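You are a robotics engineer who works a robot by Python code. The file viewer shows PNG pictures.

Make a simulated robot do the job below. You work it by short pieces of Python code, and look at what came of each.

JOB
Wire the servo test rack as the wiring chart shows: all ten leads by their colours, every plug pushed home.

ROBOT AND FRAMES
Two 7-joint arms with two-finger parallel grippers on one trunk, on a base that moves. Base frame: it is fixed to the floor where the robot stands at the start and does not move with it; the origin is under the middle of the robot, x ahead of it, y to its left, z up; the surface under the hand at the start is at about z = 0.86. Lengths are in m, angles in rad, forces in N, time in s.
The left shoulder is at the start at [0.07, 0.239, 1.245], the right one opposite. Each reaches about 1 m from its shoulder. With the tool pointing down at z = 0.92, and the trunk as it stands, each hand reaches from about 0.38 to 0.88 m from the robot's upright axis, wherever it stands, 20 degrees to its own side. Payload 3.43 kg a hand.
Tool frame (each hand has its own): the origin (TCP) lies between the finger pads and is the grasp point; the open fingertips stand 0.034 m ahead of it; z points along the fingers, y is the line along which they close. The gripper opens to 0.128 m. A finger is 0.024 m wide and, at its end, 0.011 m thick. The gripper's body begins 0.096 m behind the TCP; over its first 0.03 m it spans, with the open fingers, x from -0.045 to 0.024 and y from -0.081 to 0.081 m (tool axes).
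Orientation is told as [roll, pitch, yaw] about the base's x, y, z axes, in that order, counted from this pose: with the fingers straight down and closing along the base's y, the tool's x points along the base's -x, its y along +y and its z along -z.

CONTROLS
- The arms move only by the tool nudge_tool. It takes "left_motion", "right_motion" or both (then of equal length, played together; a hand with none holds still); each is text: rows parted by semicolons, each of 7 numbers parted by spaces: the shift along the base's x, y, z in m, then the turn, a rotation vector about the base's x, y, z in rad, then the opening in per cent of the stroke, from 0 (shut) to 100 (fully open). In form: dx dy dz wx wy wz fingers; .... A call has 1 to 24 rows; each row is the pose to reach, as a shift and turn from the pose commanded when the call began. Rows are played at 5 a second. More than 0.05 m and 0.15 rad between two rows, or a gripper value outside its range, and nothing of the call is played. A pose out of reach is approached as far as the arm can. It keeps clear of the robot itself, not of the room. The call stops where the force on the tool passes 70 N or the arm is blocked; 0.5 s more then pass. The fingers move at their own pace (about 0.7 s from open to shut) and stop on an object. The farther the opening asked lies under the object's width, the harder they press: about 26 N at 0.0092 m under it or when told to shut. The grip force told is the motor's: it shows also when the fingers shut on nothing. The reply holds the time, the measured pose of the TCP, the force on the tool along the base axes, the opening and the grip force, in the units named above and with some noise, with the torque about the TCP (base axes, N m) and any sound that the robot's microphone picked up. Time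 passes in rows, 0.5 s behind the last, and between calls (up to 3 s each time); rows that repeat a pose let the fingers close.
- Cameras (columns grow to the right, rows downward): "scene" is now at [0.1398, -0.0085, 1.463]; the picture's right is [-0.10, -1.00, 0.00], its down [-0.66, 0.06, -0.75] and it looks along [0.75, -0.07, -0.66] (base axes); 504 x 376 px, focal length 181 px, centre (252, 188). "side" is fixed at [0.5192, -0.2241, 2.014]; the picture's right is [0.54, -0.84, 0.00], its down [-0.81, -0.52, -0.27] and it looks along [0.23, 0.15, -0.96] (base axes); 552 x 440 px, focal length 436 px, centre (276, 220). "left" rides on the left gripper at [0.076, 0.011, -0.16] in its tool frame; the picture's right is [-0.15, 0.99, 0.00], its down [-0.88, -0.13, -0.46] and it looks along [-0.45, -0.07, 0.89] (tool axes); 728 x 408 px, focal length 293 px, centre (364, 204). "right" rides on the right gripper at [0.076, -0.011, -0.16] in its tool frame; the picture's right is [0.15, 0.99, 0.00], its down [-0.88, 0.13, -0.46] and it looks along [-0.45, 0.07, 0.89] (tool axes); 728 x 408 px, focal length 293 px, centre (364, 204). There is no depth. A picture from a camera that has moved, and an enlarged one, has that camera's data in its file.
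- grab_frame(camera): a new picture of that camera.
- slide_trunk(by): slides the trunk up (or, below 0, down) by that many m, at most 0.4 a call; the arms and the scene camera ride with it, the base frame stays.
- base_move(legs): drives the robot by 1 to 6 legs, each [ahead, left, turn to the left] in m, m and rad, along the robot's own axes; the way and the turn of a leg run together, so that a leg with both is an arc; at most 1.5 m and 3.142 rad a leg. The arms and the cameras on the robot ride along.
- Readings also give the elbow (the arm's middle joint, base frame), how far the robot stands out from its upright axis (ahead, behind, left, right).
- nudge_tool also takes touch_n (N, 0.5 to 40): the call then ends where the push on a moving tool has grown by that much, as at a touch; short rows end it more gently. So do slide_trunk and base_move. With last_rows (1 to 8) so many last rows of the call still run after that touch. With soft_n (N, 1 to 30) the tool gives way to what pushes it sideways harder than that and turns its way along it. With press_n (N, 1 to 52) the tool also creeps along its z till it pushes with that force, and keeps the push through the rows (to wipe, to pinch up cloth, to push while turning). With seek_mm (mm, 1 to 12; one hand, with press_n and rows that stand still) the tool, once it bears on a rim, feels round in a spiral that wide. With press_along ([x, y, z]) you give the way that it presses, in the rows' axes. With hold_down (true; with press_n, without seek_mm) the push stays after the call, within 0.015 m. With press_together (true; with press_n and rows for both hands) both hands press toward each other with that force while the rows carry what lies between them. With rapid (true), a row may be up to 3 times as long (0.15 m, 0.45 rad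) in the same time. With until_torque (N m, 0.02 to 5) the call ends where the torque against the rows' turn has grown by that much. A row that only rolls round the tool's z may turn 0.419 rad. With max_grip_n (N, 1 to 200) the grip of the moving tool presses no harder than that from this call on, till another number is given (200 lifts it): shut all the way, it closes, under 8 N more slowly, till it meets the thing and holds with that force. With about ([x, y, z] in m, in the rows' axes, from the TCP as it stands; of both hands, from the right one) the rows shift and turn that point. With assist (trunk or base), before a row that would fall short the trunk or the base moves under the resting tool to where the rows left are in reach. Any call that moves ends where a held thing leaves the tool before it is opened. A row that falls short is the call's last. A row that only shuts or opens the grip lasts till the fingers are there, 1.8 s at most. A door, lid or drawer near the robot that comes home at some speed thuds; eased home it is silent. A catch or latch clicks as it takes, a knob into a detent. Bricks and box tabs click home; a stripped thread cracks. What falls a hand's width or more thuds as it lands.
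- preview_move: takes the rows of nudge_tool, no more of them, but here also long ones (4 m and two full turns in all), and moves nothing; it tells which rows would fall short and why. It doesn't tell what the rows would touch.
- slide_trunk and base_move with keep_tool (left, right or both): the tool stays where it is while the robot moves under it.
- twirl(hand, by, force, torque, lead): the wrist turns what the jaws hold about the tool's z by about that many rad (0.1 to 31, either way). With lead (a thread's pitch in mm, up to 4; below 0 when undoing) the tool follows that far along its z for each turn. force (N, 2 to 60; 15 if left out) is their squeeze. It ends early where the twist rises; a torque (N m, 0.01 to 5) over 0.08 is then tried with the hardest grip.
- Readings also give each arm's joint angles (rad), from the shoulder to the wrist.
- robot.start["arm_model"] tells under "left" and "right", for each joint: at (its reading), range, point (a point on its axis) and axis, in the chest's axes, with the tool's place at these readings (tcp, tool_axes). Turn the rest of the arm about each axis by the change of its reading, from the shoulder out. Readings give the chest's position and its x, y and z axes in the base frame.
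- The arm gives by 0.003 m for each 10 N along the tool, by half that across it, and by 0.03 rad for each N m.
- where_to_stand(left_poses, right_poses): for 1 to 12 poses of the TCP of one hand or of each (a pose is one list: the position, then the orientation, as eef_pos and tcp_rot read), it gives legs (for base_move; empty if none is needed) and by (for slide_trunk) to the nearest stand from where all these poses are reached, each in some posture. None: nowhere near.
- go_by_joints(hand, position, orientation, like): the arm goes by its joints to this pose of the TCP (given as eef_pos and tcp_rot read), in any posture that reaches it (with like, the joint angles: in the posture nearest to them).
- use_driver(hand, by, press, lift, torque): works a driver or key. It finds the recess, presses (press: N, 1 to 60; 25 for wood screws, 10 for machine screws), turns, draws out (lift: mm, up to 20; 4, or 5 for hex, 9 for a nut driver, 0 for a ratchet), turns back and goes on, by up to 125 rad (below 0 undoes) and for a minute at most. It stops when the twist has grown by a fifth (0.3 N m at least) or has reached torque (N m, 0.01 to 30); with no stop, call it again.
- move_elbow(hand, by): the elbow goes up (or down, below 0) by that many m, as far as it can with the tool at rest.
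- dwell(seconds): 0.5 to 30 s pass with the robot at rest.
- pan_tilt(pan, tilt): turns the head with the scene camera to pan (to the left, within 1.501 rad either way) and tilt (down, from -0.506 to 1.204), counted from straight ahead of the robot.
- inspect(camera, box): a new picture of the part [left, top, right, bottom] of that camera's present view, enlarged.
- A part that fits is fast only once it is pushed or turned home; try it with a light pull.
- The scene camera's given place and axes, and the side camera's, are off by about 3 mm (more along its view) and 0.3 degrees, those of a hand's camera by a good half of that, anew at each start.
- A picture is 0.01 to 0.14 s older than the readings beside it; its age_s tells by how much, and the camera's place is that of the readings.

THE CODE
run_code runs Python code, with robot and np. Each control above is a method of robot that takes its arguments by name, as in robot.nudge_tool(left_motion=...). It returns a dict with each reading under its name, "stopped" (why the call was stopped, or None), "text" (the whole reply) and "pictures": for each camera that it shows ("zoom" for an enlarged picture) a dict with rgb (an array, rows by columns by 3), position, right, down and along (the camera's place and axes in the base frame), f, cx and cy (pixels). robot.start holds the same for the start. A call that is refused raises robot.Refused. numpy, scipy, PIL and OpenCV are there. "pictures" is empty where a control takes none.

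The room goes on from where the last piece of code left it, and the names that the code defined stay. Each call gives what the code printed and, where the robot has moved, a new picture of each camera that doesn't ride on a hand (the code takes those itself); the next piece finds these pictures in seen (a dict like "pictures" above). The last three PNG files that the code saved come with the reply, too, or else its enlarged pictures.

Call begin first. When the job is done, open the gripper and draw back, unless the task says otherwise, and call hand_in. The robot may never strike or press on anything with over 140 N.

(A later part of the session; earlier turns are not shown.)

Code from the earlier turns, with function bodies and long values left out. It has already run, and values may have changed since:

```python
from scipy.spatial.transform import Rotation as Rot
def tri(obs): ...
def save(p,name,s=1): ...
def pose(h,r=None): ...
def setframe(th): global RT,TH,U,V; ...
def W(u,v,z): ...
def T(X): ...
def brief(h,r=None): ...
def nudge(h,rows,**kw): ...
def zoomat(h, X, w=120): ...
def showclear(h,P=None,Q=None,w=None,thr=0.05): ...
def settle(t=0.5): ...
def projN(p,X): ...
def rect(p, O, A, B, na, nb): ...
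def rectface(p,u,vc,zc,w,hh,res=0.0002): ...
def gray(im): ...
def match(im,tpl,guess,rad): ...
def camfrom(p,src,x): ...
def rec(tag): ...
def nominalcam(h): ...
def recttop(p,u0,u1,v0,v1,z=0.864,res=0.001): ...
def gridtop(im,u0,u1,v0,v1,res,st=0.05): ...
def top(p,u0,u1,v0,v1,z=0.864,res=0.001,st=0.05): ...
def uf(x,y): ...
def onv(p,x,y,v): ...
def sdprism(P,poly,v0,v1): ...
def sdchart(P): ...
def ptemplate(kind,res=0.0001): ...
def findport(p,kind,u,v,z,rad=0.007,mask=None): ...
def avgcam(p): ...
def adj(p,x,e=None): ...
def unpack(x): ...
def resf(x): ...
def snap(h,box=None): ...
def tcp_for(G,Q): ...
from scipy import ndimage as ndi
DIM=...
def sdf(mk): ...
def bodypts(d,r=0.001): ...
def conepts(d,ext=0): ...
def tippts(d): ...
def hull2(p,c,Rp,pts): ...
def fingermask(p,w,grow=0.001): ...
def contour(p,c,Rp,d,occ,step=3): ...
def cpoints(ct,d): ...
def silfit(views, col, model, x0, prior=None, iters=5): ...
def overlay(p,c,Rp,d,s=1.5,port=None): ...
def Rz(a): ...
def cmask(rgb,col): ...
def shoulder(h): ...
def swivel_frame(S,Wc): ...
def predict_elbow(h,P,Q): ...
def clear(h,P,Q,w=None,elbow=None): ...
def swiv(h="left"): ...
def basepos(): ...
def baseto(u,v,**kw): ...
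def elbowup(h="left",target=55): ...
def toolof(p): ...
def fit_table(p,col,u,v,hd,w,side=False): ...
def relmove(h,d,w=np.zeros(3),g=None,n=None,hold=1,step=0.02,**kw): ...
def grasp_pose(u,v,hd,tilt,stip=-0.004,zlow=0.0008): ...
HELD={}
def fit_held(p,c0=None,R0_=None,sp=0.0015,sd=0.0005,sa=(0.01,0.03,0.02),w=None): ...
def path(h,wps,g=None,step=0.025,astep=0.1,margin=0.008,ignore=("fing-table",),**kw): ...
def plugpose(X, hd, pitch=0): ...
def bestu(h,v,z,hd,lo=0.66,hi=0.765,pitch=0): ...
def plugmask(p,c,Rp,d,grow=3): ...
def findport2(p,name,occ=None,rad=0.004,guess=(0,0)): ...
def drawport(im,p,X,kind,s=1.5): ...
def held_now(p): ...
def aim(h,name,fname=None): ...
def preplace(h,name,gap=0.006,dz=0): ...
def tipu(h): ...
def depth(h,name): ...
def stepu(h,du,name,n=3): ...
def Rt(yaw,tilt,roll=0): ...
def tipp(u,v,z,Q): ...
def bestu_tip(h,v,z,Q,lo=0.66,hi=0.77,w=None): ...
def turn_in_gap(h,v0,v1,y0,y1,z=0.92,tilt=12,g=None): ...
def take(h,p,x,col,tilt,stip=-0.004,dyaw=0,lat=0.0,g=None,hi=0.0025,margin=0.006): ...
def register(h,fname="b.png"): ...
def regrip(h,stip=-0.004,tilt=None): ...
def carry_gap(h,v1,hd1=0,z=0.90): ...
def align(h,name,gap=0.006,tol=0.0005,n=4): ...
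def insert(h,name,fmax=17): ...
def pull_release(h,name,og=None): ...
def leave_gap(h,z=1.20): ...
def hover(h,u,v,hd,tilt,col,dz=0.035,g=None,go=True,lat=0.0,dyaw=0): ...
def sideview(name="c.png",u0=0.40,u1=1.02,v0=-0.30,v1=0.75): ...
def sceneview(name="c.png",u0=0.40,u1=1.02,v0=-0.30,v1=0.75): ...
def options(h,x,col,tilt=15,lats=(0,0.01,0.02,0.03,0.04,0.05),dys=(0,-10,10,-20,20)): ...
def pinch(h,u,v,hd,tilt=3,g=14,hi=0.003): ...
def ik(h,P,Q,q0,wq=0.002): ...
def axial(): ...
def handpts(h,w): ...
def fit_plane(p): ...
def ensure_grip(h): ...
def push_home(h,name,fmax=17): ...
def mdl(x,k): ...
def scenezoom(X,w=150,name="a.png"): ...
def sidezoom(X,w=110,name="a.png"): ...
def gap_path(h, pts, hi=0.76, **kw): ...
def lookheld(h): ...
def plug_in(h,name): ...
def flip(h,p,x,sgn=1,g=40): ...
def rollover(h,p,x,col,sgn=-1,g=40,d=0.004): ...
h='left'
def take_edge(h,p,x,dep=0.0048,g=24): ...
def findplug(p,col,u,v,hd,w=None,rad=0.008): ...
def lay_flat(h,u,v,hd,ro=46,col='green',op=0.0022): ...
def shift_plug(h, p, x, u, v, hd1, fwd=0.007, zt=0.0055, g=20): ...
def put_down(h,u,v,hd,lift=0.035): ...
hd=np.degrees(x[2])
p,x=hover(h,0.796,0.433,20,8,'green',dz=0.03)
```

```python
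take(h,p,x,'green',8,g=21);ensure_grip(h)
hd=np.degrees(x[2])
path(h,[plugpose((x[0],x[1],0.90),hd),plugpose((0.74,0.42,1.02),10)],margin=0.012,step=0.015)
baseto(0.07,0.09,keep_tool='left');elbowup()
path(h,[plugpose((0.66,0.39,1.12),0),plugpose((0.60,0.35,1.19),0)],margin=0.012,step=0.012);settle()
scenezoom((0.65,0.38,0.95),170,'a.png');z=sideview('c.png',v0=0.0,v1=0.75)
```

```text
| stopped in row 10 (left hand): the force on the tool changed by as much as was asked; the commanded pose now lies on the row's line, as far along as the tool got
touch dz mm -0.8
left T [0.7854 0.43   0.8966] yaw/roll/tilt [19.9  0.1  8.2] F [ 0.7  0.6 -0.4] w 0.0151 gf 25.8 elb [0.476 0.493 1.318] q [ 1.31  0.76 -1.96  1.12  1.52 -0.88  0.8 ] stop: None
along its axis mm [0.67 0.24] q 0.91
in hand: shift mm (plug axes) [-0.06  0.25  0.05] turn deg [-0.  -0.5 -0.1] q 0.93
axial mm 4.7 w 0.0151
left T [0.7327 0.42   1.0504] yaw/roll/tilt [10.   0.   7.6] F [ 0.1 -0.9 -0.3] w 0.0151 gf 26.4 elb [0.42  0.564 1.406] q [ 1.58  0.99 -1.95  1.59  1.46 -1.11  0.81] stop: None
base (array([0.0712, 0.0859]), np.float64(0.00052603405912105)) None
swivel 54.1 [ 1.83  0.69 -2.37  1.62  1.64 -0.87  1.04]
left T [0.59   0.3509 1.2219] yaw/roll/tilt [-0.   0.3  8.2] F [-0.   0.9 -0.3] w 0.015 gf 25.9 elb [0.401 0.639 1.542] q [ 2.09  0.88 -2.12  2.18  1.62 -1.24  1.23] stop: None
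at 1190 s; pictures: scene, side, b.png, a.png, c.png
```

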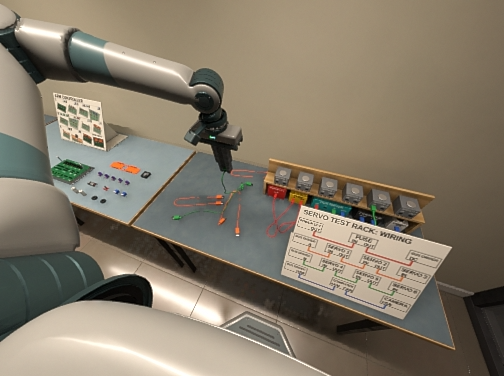

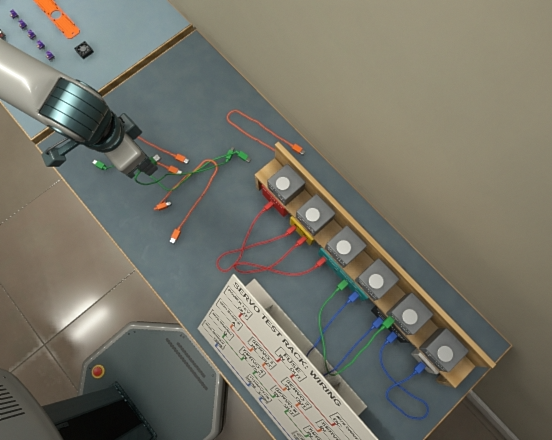

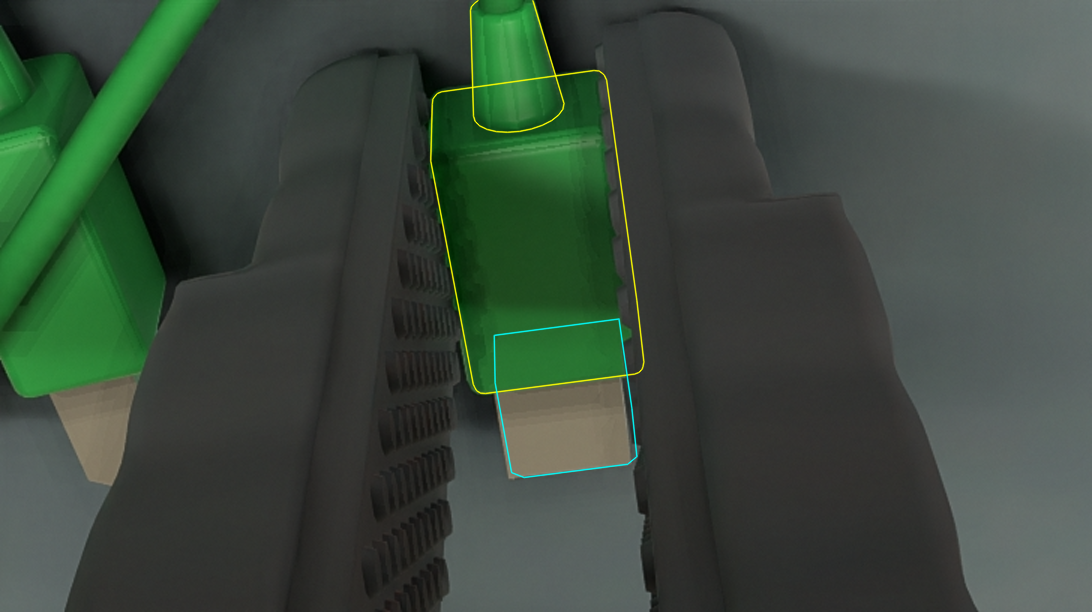

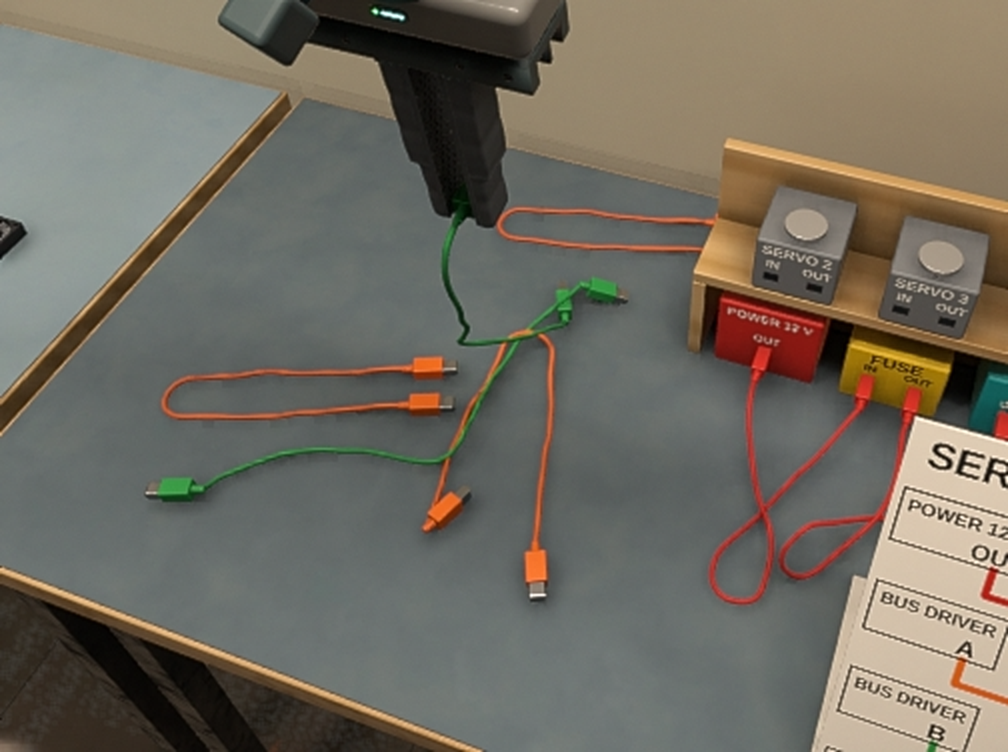

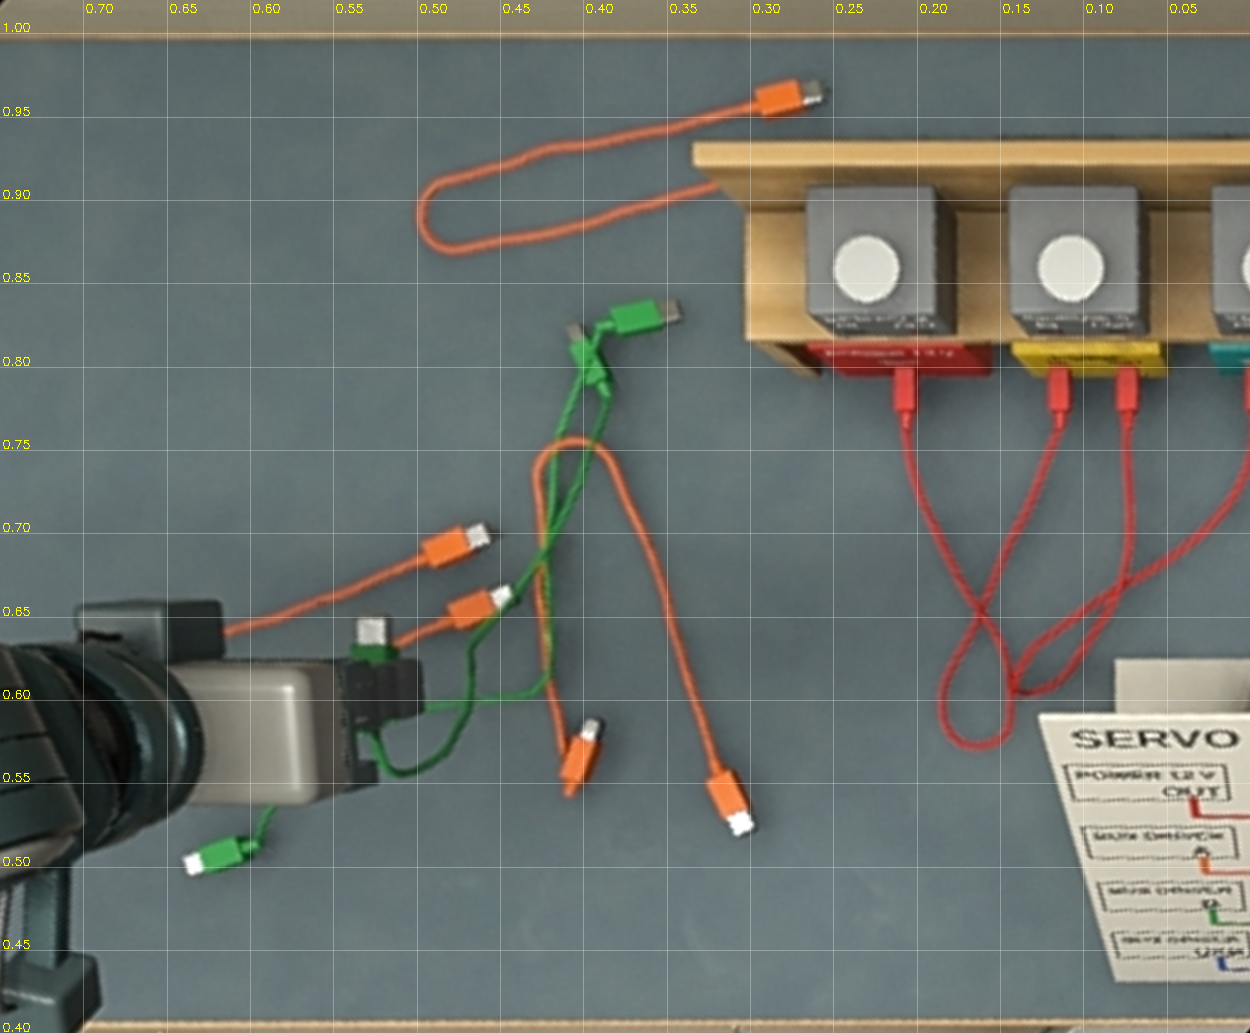

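```python
baseto(0.06,0.0,keep_tool='left');elbowup()
path(h,[plugpose((0.63,0.28,1.25),0),plugpose((0.63,0.25,1.31),0),plugpose((0.62,0.24,1.37),0)],margin=0.012,step=0.008);settle(1.5)
scenezoom((0.62,0.28,1.0),200,'a.png');z=sideview('c.png',v0=0.0,v1=0.75)
```

```text
base (array([0.0562, 0.0021]), np.float64(0.0025260340591210517)) None
  | left hand out of reach, approached as far as the arm can: row 1
swivel 61.3 [ 2.36  0.92 -2.52  2.1   1.72 -1.05  0.96]
left T [0.6118 0.2403 1.3989] yaw/roll/tilt [-0.  -0.4  7.7] F [-0.6  0.4  0.3] w 0.015 gf 26.1 elb [0.372 0.511 1.638] q [ 2.36  0.75 -2.04  1.91  2.01 -1.43  1.02] stop: None
at 1203 s; pictures: scene, side, a.png, c.png
```

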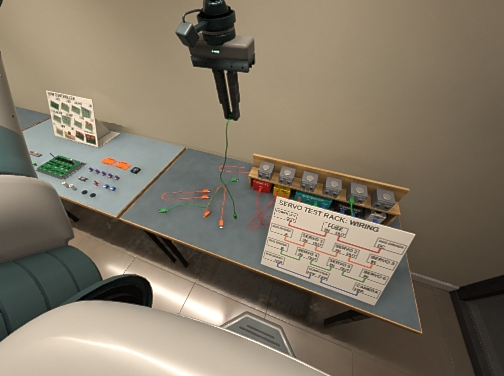

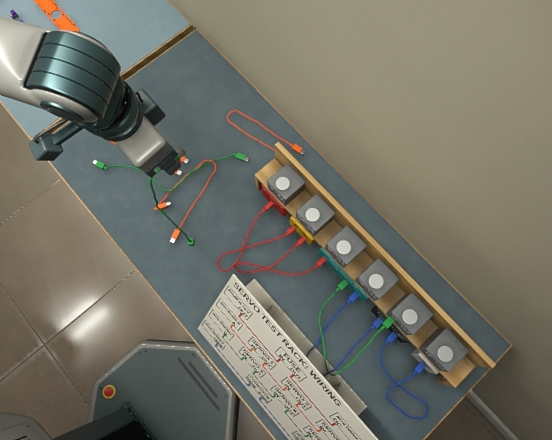

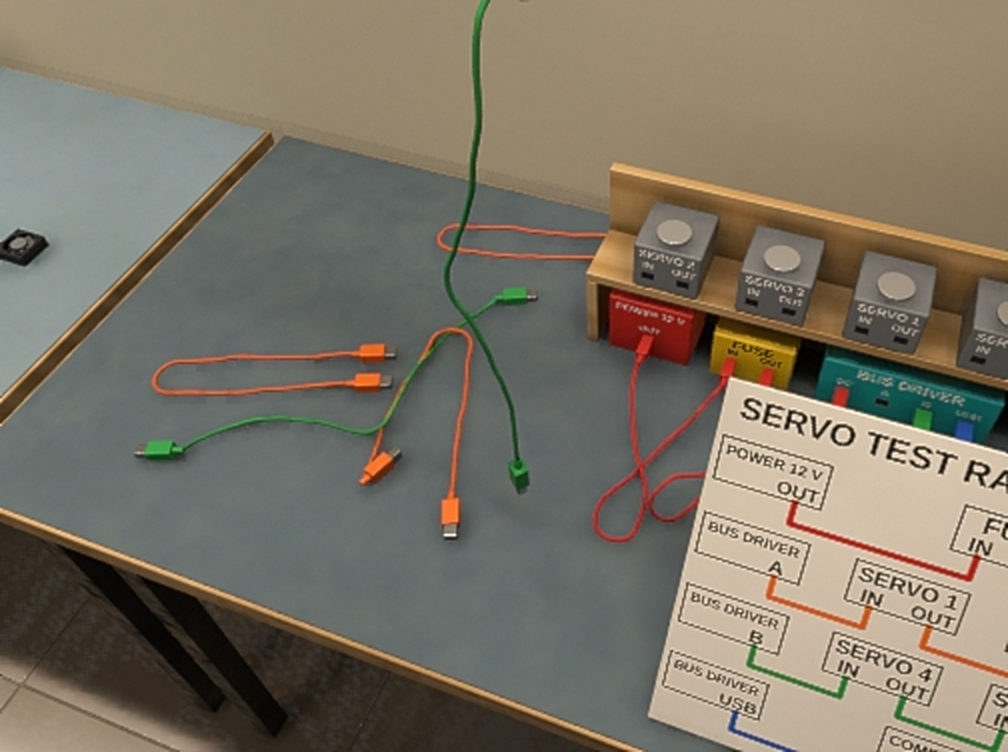

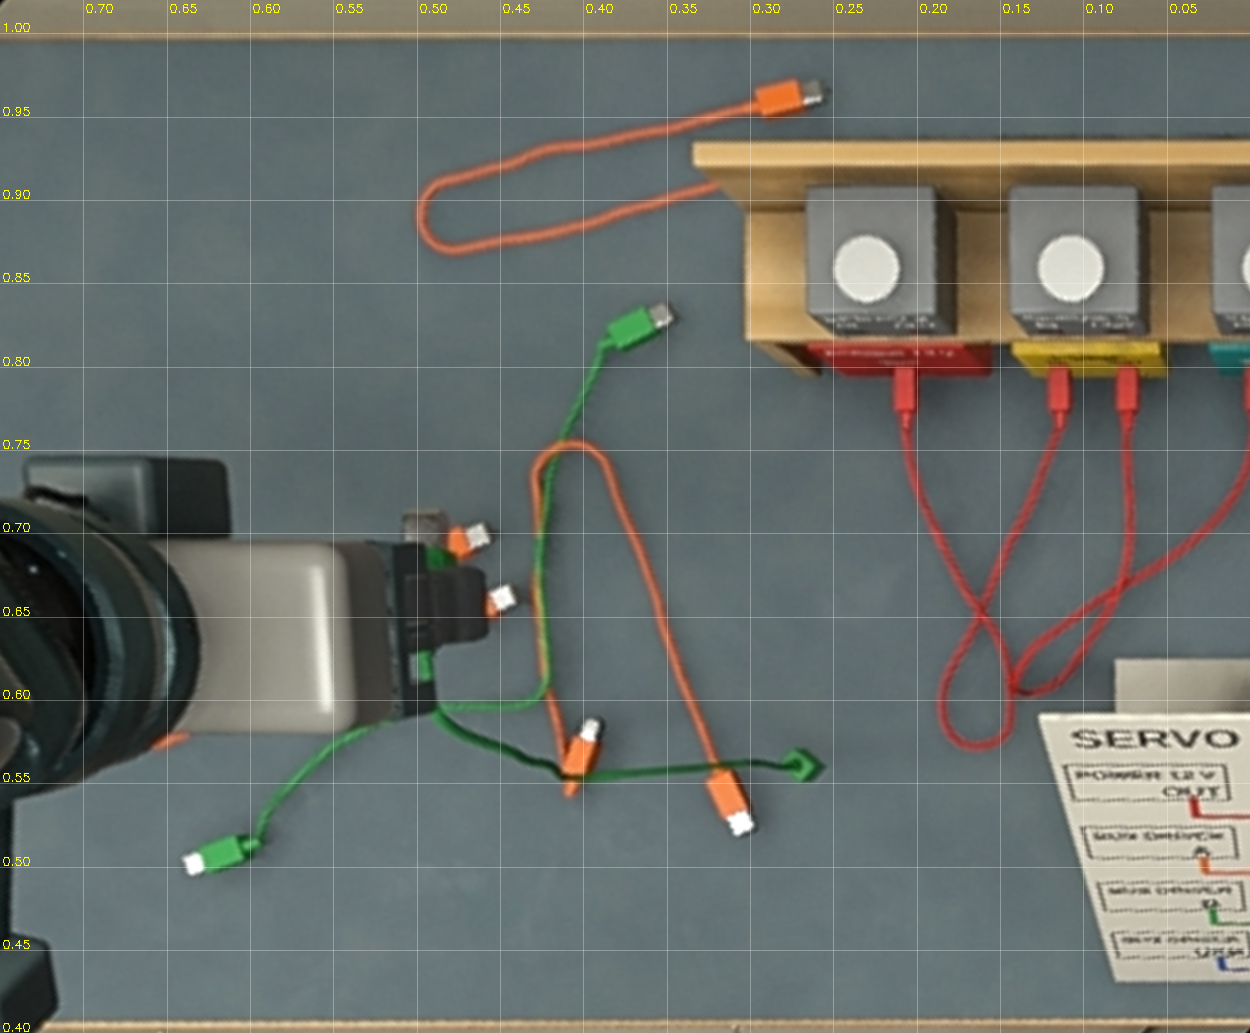

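```python
import io,contextlib
def dangle(h,col,guess):
    # triangulate the hanging plug from the two fixed-ish cameras
    obs=[];ims=[]
    for nm,fn,w in (("a.png",scenezoom,50),("b.png",sidezoom,50)):
        z=fn(guess,w,nm);mk=cmask(z["rgb"],col);dt=ndi.distance_transform_edt(mk);y,x=np.unravel_index(np.argmax(ndi.gaussian_filter(dt,2)),dt.shape);obs.append((z,x,y))
    X=tri(obs);X=X[0] if isinstance(X,tuple) else X
    print("hanging plug",np.round(T(X),3));return T(X),obs
Xd,obs=dangle(h,'green',(0.555,0.245,0.91))
P,Q=pose(h);print(np.round(T(P+Q@HELD['c']),3))
for z,_,_ in obs: print(np.round(T(z['right']),2),np.round(T(z['down']),2),np.round(T(z['position']),2))
```

```text
hanging plug [0.561 0.244 0.956]
[0.621 0.24  1.369]
[ 0.35 -0.94 -0.  ] [-0.71 -0.26 -0.66] [0.18 0.03 1.62]
[ 0.75 -0.66  0.  ] [-0.64 -0.72 -0.27] [ 0.56 -0.08  2.01]
at 1203 s; pictures: a.png, b.png
```

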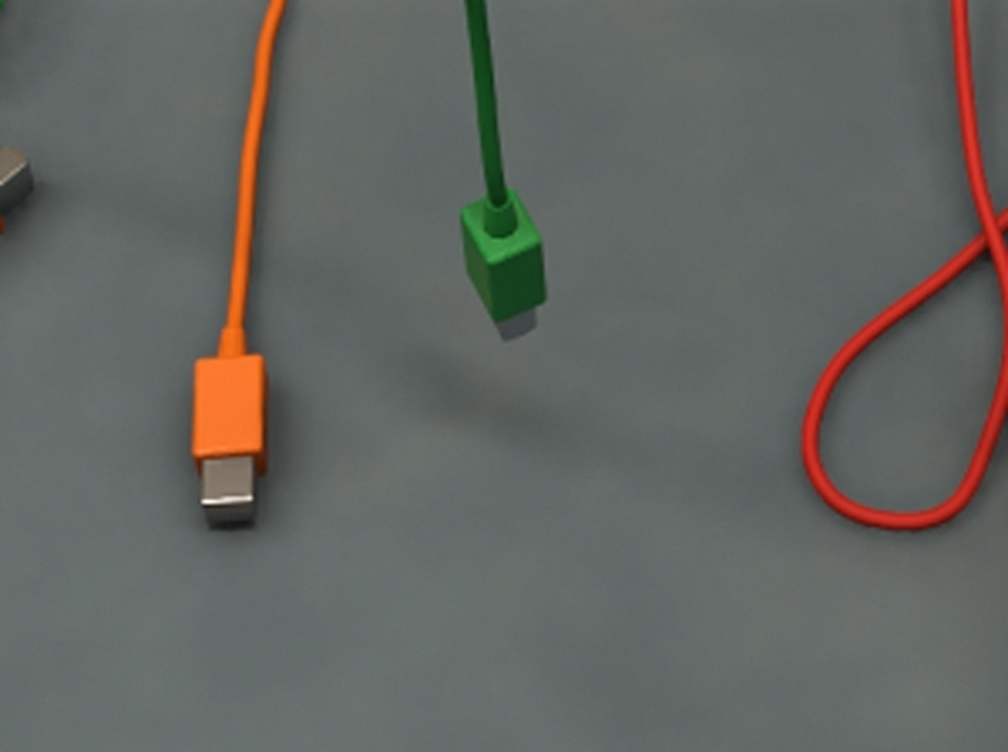

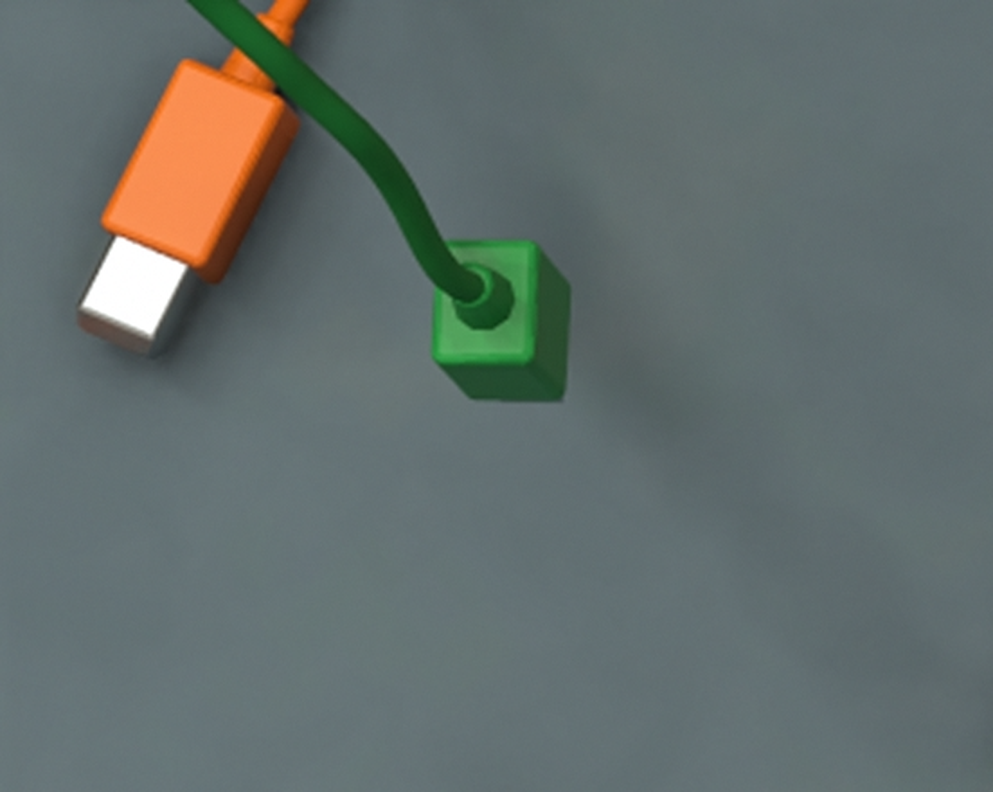

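```python
path(h,[plugpose((0.545,0.211,1.33),0)],margin=0.012,step=0.008);settle(2)
Xd,obs=dangle(h,'green',(0.485,0.215,0.917))
dz=Xd[2]-0.025-0.86;zt=1.33-dz;print("touch at",zt)
path(h,[plugpose((0.545,0.211,zt+0.001),0),plugpose((0.565,0.191,zt-0.006),0),plugpose((0.60,0.155,zt-0.035),0),plugpose((0.66,0.08,1.21),0)],margin=0.012,step=0.008);settle()
scenezoom((0.56,0.15,0.9),130,'a.png');sidezoom((0.54,0.17,0.87),90,'b.png')
```

```text
left T [0.5351 0.2115 1.3613] yaw/roll/tilt [-0.1 -0.2  8. ] F [-0.3 -1.1 -1.2] w 0.015 gf 25.8 elb [0.359 0.519 1.64 ] q [ 2.38  0.78 -2.04  2.2   1.98 -1.34  1.26] stop: None
hanging plug [0.492 0.208 0.927]
touch at 1.288225052409683
left T [0.6514 0.0788 1.2387] yaw/roll/tilt [-0.   0.   7.8] F [-0.8  0.3 -0.5] w 0.015 gf 26.1 elb [0.493 0.373 1.597] q [ 2.06  0.38 -2.08  1.85  1.81 -1.13  1.33] stop: None
at 1219 s; pictures: scene, side, a.png, b.png
```

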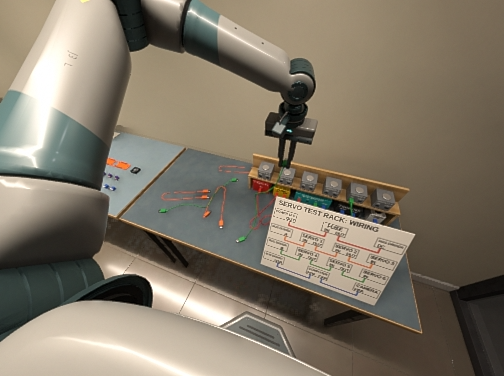

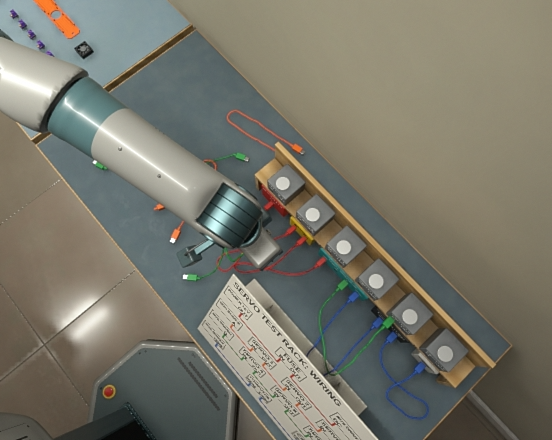

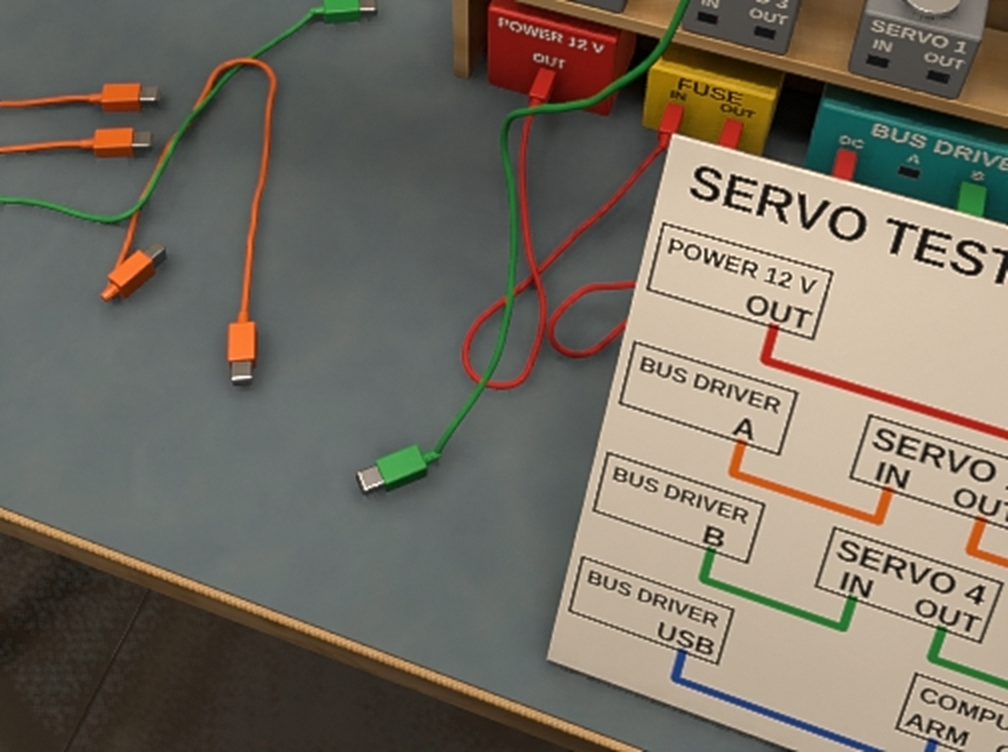

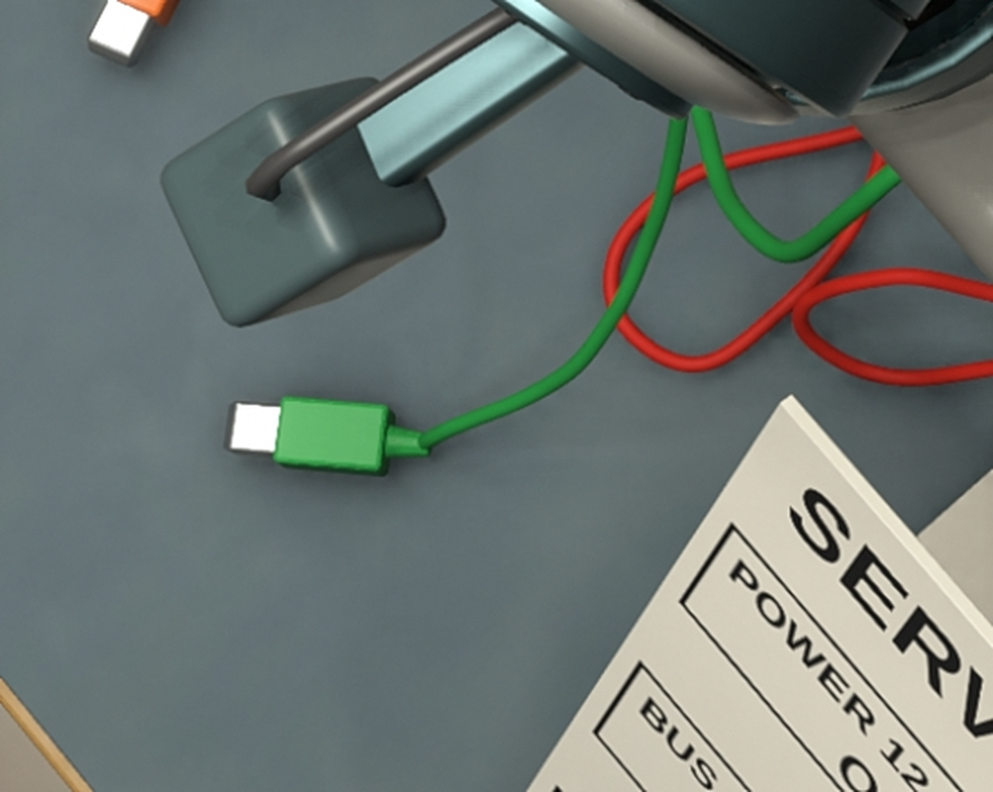

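```python
path(h,[plugpose((0.72,-0.01,1.13),0)],margin=0.012,step=0.012)
baseto(0.11,-0.20,keep_tool='left');elbowup()
path(h,[plugpose((0.74,-0.09,1.05),0),plugpose((0.745,-0.149,0.99),0)],margin=0.012,step=0.01)
path(h,[preplace(h,'S5O',0.009)]);showclear(h,thr=0.04)
e=align(h,'S5O',gap=0.008,tol=0.0007)
save(snap(h),'c.png',1.5)
```

```text
left T [ 0.71   -0.0092  1.1606] yaw/roll/tilt [0.  0.4 8.1] F [0.2 0.3 0.3] w 0.015 gf 26.4 elb [0.539 0.273 1.529] q [ 1.87  0.15 -2.08  1.53  1.77 -1.1   1.3 ] stop: None
base (array([ 0.1065, -0.2016]), np.float64(0.0015260340591210508)) None
swivel 58.6 [ 2.    0.59 -2.22  1.93  1.63 -1.03  1.24]
left T [ 0.7355 -0.149   1.0189] yaw/roll/tilt [-0.   0.3  7.4] F [ 0.5 -0.2  0.1] w 0.015 gf 26.0 elb [0.603 0.121 1.432] q [ 1.66  0.26 -2.15  1.63  1.48 -0.98  1.41] stop: None
left T [ 0.7529 -0.1498  1.0121] yaw/roll/tilt [-0.   0.1  8.1] F [0.  0.  0.4] w 0.015 gf 25.9 elb [0.601 0.116 1.428] q [ 1.66  0.25 -2.17  1.58  1.5  -0.96  1.37] stop: None
  clear: {'fing-rack': 0.023}
in hand: shift mm (plug axes) [-0.08  0.13  0.08] turn deg [-0.  -0.7 -0. ] q 0.96
S5O port-tip mm [ 7.71  0.84 -0.24] seen vs map [0.1 0.2] score 39 yaw/pitch/roll [ 0.  -0.2  0. ]
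in hand: shift mm (plug axes) [-0.06  0.13  0.07] turn deg [-0.  -0.5 -0. ] q 0.93
S5O port-tip mm [ 8.73  0.32 -0.82] seen vs map [-0.  -0.8] score 36 yaw/pitch/roll [-0.  0. -0.]
at 1234 s; pictures: scene, side, a.png, c.png
```

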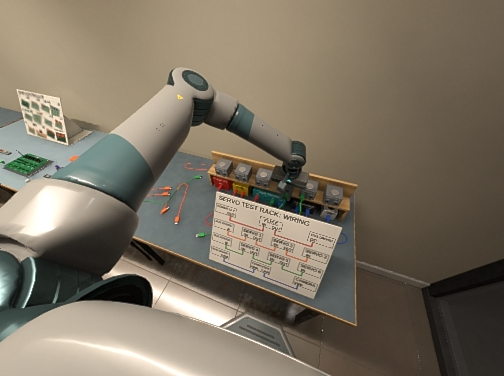

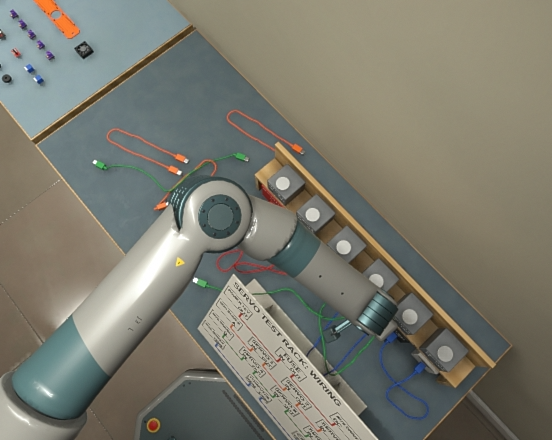

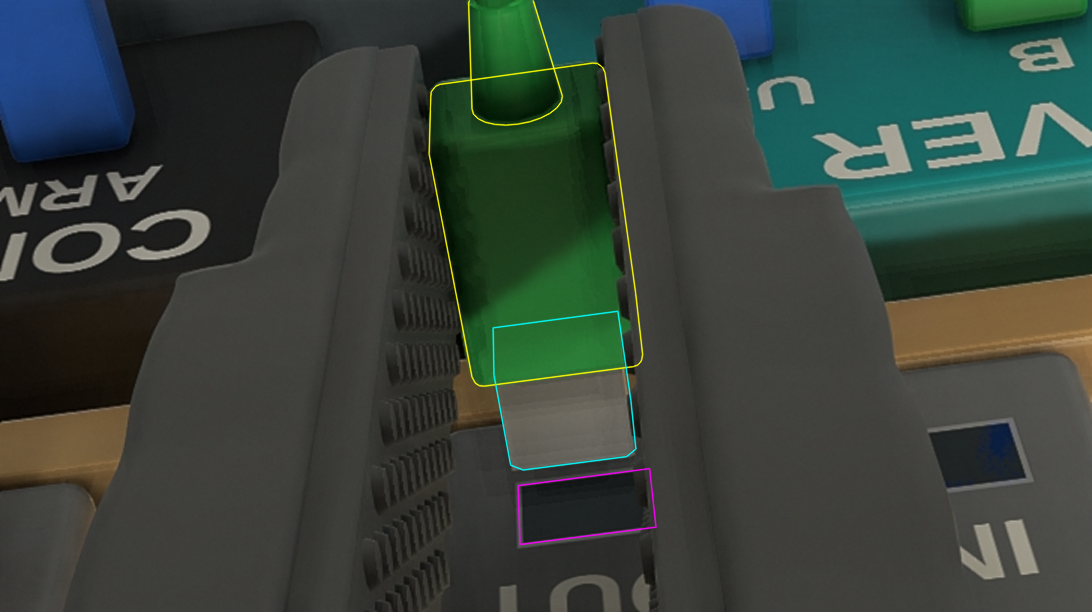

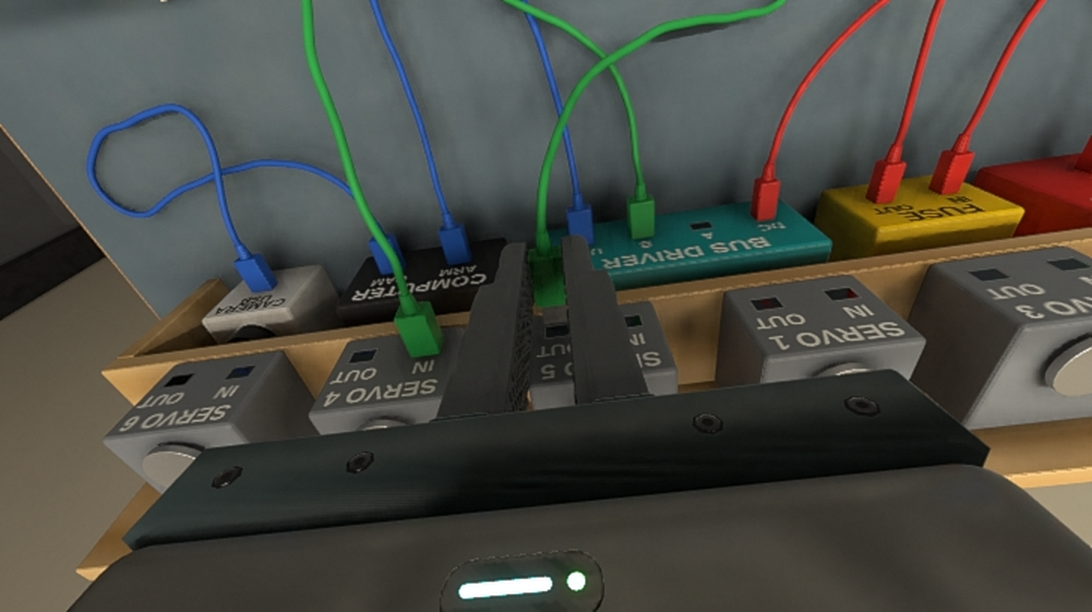

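```python
ok=insert(h,'S5O') and pull_release(h,'S5O');print(ok)
if ok:
    path(h,[tipp(0.745,-0.149,1.06,Rt(0,8)),tipp(0.73,-0.1,1.12,Rt(0,8)),tipp(0.71,0.19,1.10,Rt(0,8))],margin=0.012)
    baseto(0.09,0.04,keep_tool='left');settle()
    save(snap(h),'a.png',1.5);z=sideview('c.png',v0=-0.45,v1=0.72)
```

```text
first stop: depth 5.5 F [-3.2  0.3 -2.6]
  du 0.0015 depth 5.9 F [-2.7  0.3 -2.6]
  du 0.0015 depth 7.1 F [-5.6  1.9 -1.8]
  du 0.0015 depth 7.7 F [-7.2  1.6 -1.2]
  du 0.0015 depth 7.8 F [-8.8  0.2 -1.8]
  du 0.0015 depth 8.5 F [-10.2  -0.6  -1.8]
  | heard: snap
  du 0.0015 depth 12.0 F [-7.6 -0.7  1.3]
  du 0.0012 depth 12.0 F [-9.5  0.7 -1.5]
  du 0.0012 depth 12.1 F [-11.   -0.6  -0.5]
  du -0.003 depth 12.1 F [-7.5 -1.3  0.3]
  du -0.003 depth 12.1 F [ 1.1 -1.6 -2. ]
  du -0.0012 depth 12.1 F [ 3.  -1.2 -3. ]
  du 0.001 depth 12.1 F [ 1.2 -1.7 -3.2]
pull test 12.1 12.1 True
True
left T [0.706  0.1906 1.135 ] yaw/roll/tilt [ 0.2 -0.1  8.3] F [-0.2 -0.4 -0.2] w 0.0228 gf 0.0 elb [0.415 0.393 1.475] q [ 1.89  1.03 -2.14  1.87  1.54 -1.14  0.82] stop: None
base (array([0.0958, 0.0356]), np.float64(0.0015260340591210508)) None
at 1260 s; pictures: scene, side, b.png, a.png, c.png
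```

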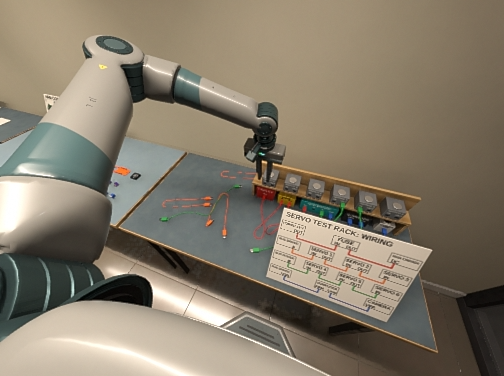

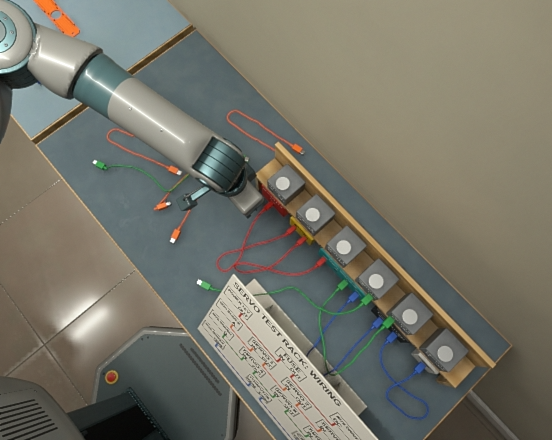

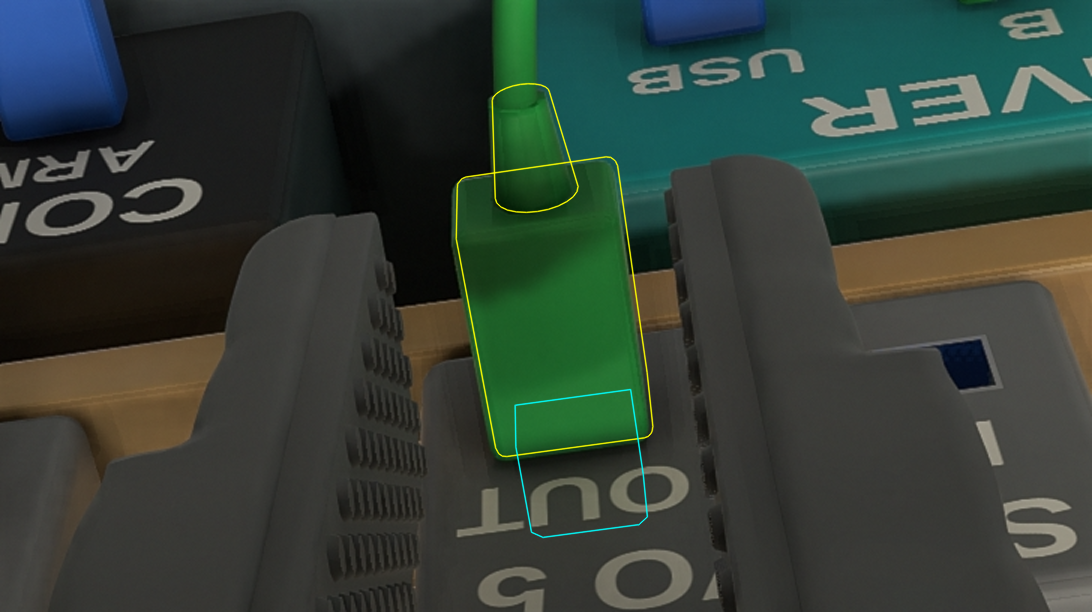

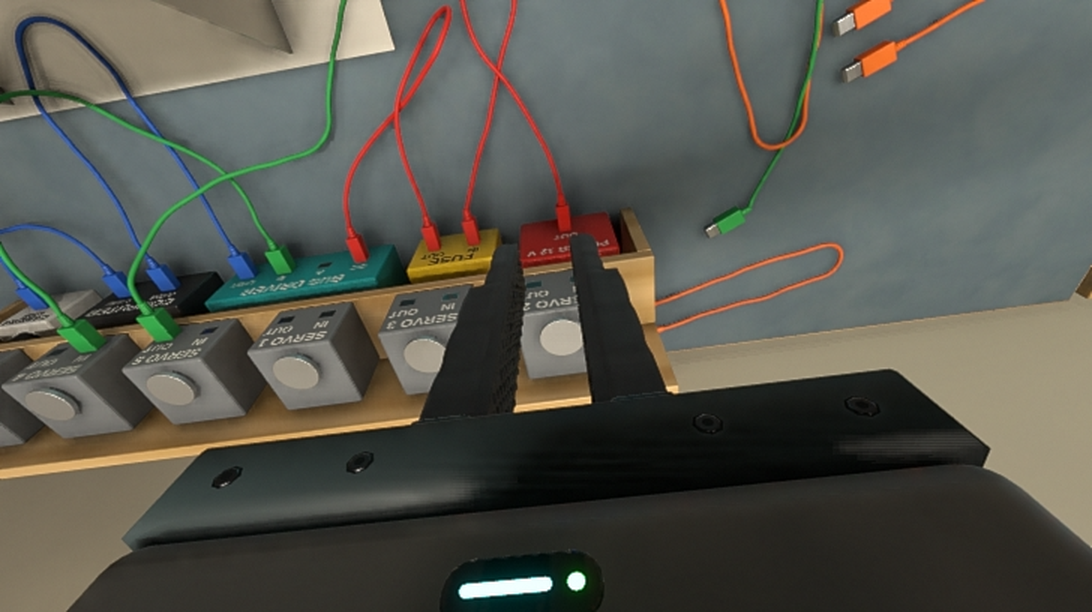

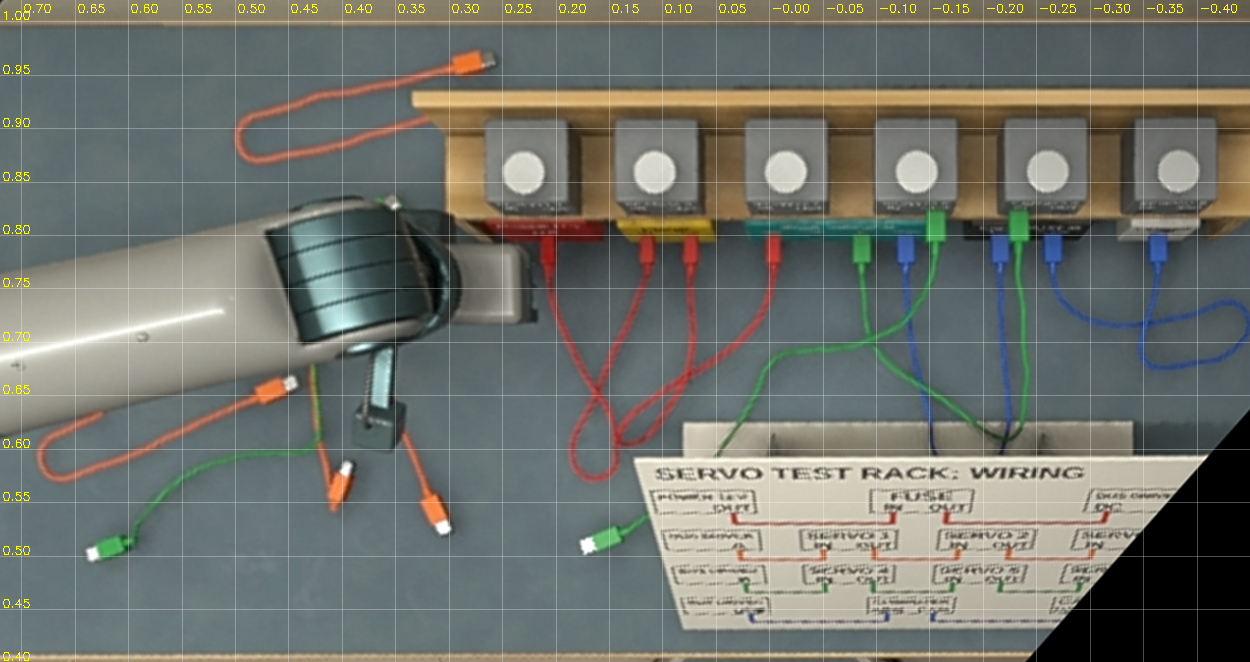

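```python
def room(P,Q,w=0.032):
    c=clear(h,P,Q,w);k=min((k for k in c if "table" not in k),key=c.get);return round(float(c[k]),3),k
anc=np.array([0.757,-0.149,0.983])
for u,v,hd in [(0.515,0.148,108),(0.45,0.13,150),(0.45,0.14,170),(0.47,0.16,150),(0.49,0.175,150),(0.51,0.185,145),(0.51,0.185,160),(0.53,0.195,150),(0.54,0.20,100),(0.62,0.235,100),(0.66,0.24,95),(0.68,0.24,80)]:
    tl=np.array([u-0.024*np.cos(np.radians(hd)),v-0.024*np.sin(np.radians(hd)),0.866])
    print((u,v,hd),round(np.linalg.norm(tl-anc),3),room(*grasp_pose(u,v,hd,8)),'rev',room(*grasp_pose(u,v,hd-180,0)),room(*grasp_pose(u,v,hd-180,12)))
```

```text
(0.515, 0.148, 108) 0.379 (-0.029, 'cam-chart') rev (0.02, 'body-chart') (0.047, 'body-chart')
(0.45, 0.13, 150) 0.409 (-0.03, 'cam-chart') rev (0.018, 'fing-chart') (0.02, 'fing-chart')
(0.45, 0.14, 170) 0.418 (-0.007, 'cam-chart') rev (0.017, 'fing-chart') (0.025, 'fing-chart')
(0.47, 0.16, 150) 0.416 (-0.017, 'cam-chart') rev (0.039, 'body-chart') (0.046, 'fing-chart')
(0.49, 0.175, 150) 0.414 (0.005, 'cam-chart') rev (0.031, 'body-chart') (0.058, 'body-chart')
(0.51, 0.185, 145) 0.41 (0.006, 'body-chart') rev (0.03, 'body-chart') (0.057, 'body-chart')
(0.51, 0.185, 160) 0.413 (0.006, 'body-chart') rev (0.02, 'body-chart') (0.038, 'body-chart')
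(0.53, 0.195, 150) 0.408 (0.012, 'body-chart') rev (0.03, 'body-chart') (0.05, 'body-chart')
(0.54, 0.2, 100) 0.406 (-0.021, 'cam-chart') rev (0.069, 'wrist-chart') (0.101, 'body-chart')
(0.62, 0.235, 100) 0.401 (0.048, 'cam-chart') rev (0.089, 'body-rack') (0.098, 'body-rack')
(0.66, 0.24, 95) 0.395 (0.047, 'body-rack') rev (0.05, 'body-rack') (0.059, 'body-rack')
(0.68, 0.24, 80) 0.392 (0.034, 'body-rack') rev (0.034, 'body-rack') (0.029, 'body-rack')
at 1260 s; pictures: none, as the robot has not moved
```

```python
def hover_rev(h,u,v,hd,col,tilt=6,dz=0.03,g=25,yaw=None):
    yaw=hd-180 if yaw is None else yaw
    Pg,Qg=grasp_pose(u,v,yaw,tilt,stip=0)
    path(h,[(Pg+[0,0,dz],Qg)],g=g,margin=0.008);settle()
    p=zoomat(h,W(u,v,0.866),160);x,flat=findplug(p,col,u,v,hd);return p,x,flat
def take_rev(h,p,x,col,tilt=6,g=22,hi=0.0025):
    hd=np.degrees(x[2]);Pg,Qg=grasp_pose(x[0],x[1],hd-180,tilt,stip=0);Pc,Qc=toolof(p)
    m_,k=room(Pg,Qg,g*0.00128);assert m_>0.006,(m_,k)
    relmove(h,Pg-Pc+[0,0,0.018],Rot.from_matrix(Qg@Qc.T).as_rotvec(),g=g,hold=2)
    r=nudge(h,[[0,0,-0.0025*k,0,0,0,g] for k in range(1,11)],touch_n=2.5)
    dz=pose(h)[0][2]-Pg[2];print("touch" if r["stopped"] else "no touch","dz mm",round(dz*1000,1))
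    if dz>hi: raise RuntimeError("landed high")
    nudge(h,[[0,0,0.0006,0,0,0,gg] for gg in [g,0,0]]);settle();brief(h)
    HELD.clear();HELD.update(col=col,tilt=tilt,c=Qg.T@(W(x[0],x[1],0.86+DIM[col]["H"]/2)-Pg),R=Qg.T@RT@Rz(x[2]))
def put_down(h,u,v,hd,lift=0.035):
    H=DIM[HELD["col"]]["H"]
    path(h,[plugpose((u,v,0.86+H/2+0.006),hd)]);settle()
    for it in range(3):
        P,Q=pose(h);z=T(P+Q@HELD["c"])[2];n=int((z-(0.86+H/2-0.003))/0.002)+1
        if z<0.86+H/2+0.0015: break
        r=nudge(h,[[0,0,-0.002*k,0,0,0,0] for k in range(1,n+1)],touch_n=2.5)
    P,Q=pose(h);print("set down at",np.round(T(P+Q@HELD["c"]),4))
    g=(DIM[HELD["col"]]["W"]+0.012)/0.00128
    nudge(h,[[0,0,0.0005,0,0,0,g]]*2+[[0,0,0.012,0,0,0,g],[0,0,lift,0,0,0,g]])
path(h,[tipp(0.60,0.24,1.03,Rt(-50,8)),tipp(0.52,0.18,0.95,Rt(-72,10))],g=25,margin=0.012)
p,x,flat=hover_rev(h,0.515,0.148,108,'green',tilt=10)
assert flat
take_rev(h,p,x,'green',tilt=10)
hd=np.degrees(x[2])
path(h,[plugpose((x[0],x[1],0.89),hd),plugpose((0.535,0.185,0.97),105),plugpose((0.60,0.235,1.0),100),plugpose((0.655,0.243,0.97),95),plugpose((0.655,0.243,0.89),95)],margin=0.012,step=0.015)
put_down(h,0.655,0.243,95)
path(h,[tipp(0.655,0.26,0.96,Rt(-85,8)),tipp(0.655,0.27,0.98,Rt(0,8)),tipp(0.655,0.25,0.96,Rt(90,8))],margin=0.012)
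save(snap(h),'b.png',1.5);z=sideview('c.png',v0=-0.45,v1=0.72)
```

```text
left T [0.5178 0.1852 0.9823] yaw/roll/tilt [-72.1  -0.3   9.8] F [ 0.6  0.6 -0.5] w 0.0319 gf 0.0 elb [0.512 0.522 1.375] q [ 1.51  0.68 -2.18  2.25  1.01 -0.96  0.48] stop: None
left T [0.5135 0.155  0.9269] yaw/roll/tilt [-72.2   0.1  10.2] F [-0.5  0.7 -1. ] w 0.0319 gf 0.0 elb [0.523 0.491 1.324] q [ 1.37  0.59 -2.16  2.15  0.89 -0.96  0.55] stop: None
flat [0.5172 0.1493] 111.1 q 0.86
side [0.5203 0.1455] 111.0 q 0.43
  | stopped in row 10 (left hand): the force on the tool changed by as much as was asked; the commanded pose now lies on the row's line, as far along as the tool got
touch dz mm -0.3
left T [0.5156 0.1538 0.8966] yaw/roll/tilt [-68.7  -0.1  10. ] F [-0.7  0.1  0.3] w 0.0148 gf 26.1 elb [0.523 0.486 1.3  ] q [ 1.3   0.57 -2.15  2.09  0.84 -0.96  0.6 ] stop: None
left T [0.6541 0.2483 0.9202] yaw/roll/tilt [-85.1   0.2   9.9] F [-0.4  0.7  0.3] w 0.0148 gf 26.0 elb [0.508 0.529 1.354] q [ 1.43  0.69 -2.12  1.73  1.4  -0.8  -0.38] stop: None
left T [0.655  0.2508 0.9022] yaw/roll/tilt [-85.   -0.1  10.3] F [ 0.4 -0.1  0.5] w 0.0148 gf 26.9 elb [0.509 0.521 1.341] q [ 1.4   0.67 -2.12  1.69  1.4  -0.78 -0.41] stop: None
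  | stopped in row 5 (left hand): the force on the tool changed by as much as was asked; the commanded pose now lies on the row's line, as far along as the tool got
set down at [0.6564 0.2443 0.8663]
left T [0.655  0.2448 0.9931] yaw/roll/tilt [89.7  0.4  8.4] F [-0.   0.4 -0.6] w 0.028 gf 0.1 elb [0.522 0.499 1.338] q [ 1.4   0.63 -1.84  1.82  1.29 -1.39  2.83] stop: None
at 1289 s; pictures: scene, side, a.png, b.png, c.png
```

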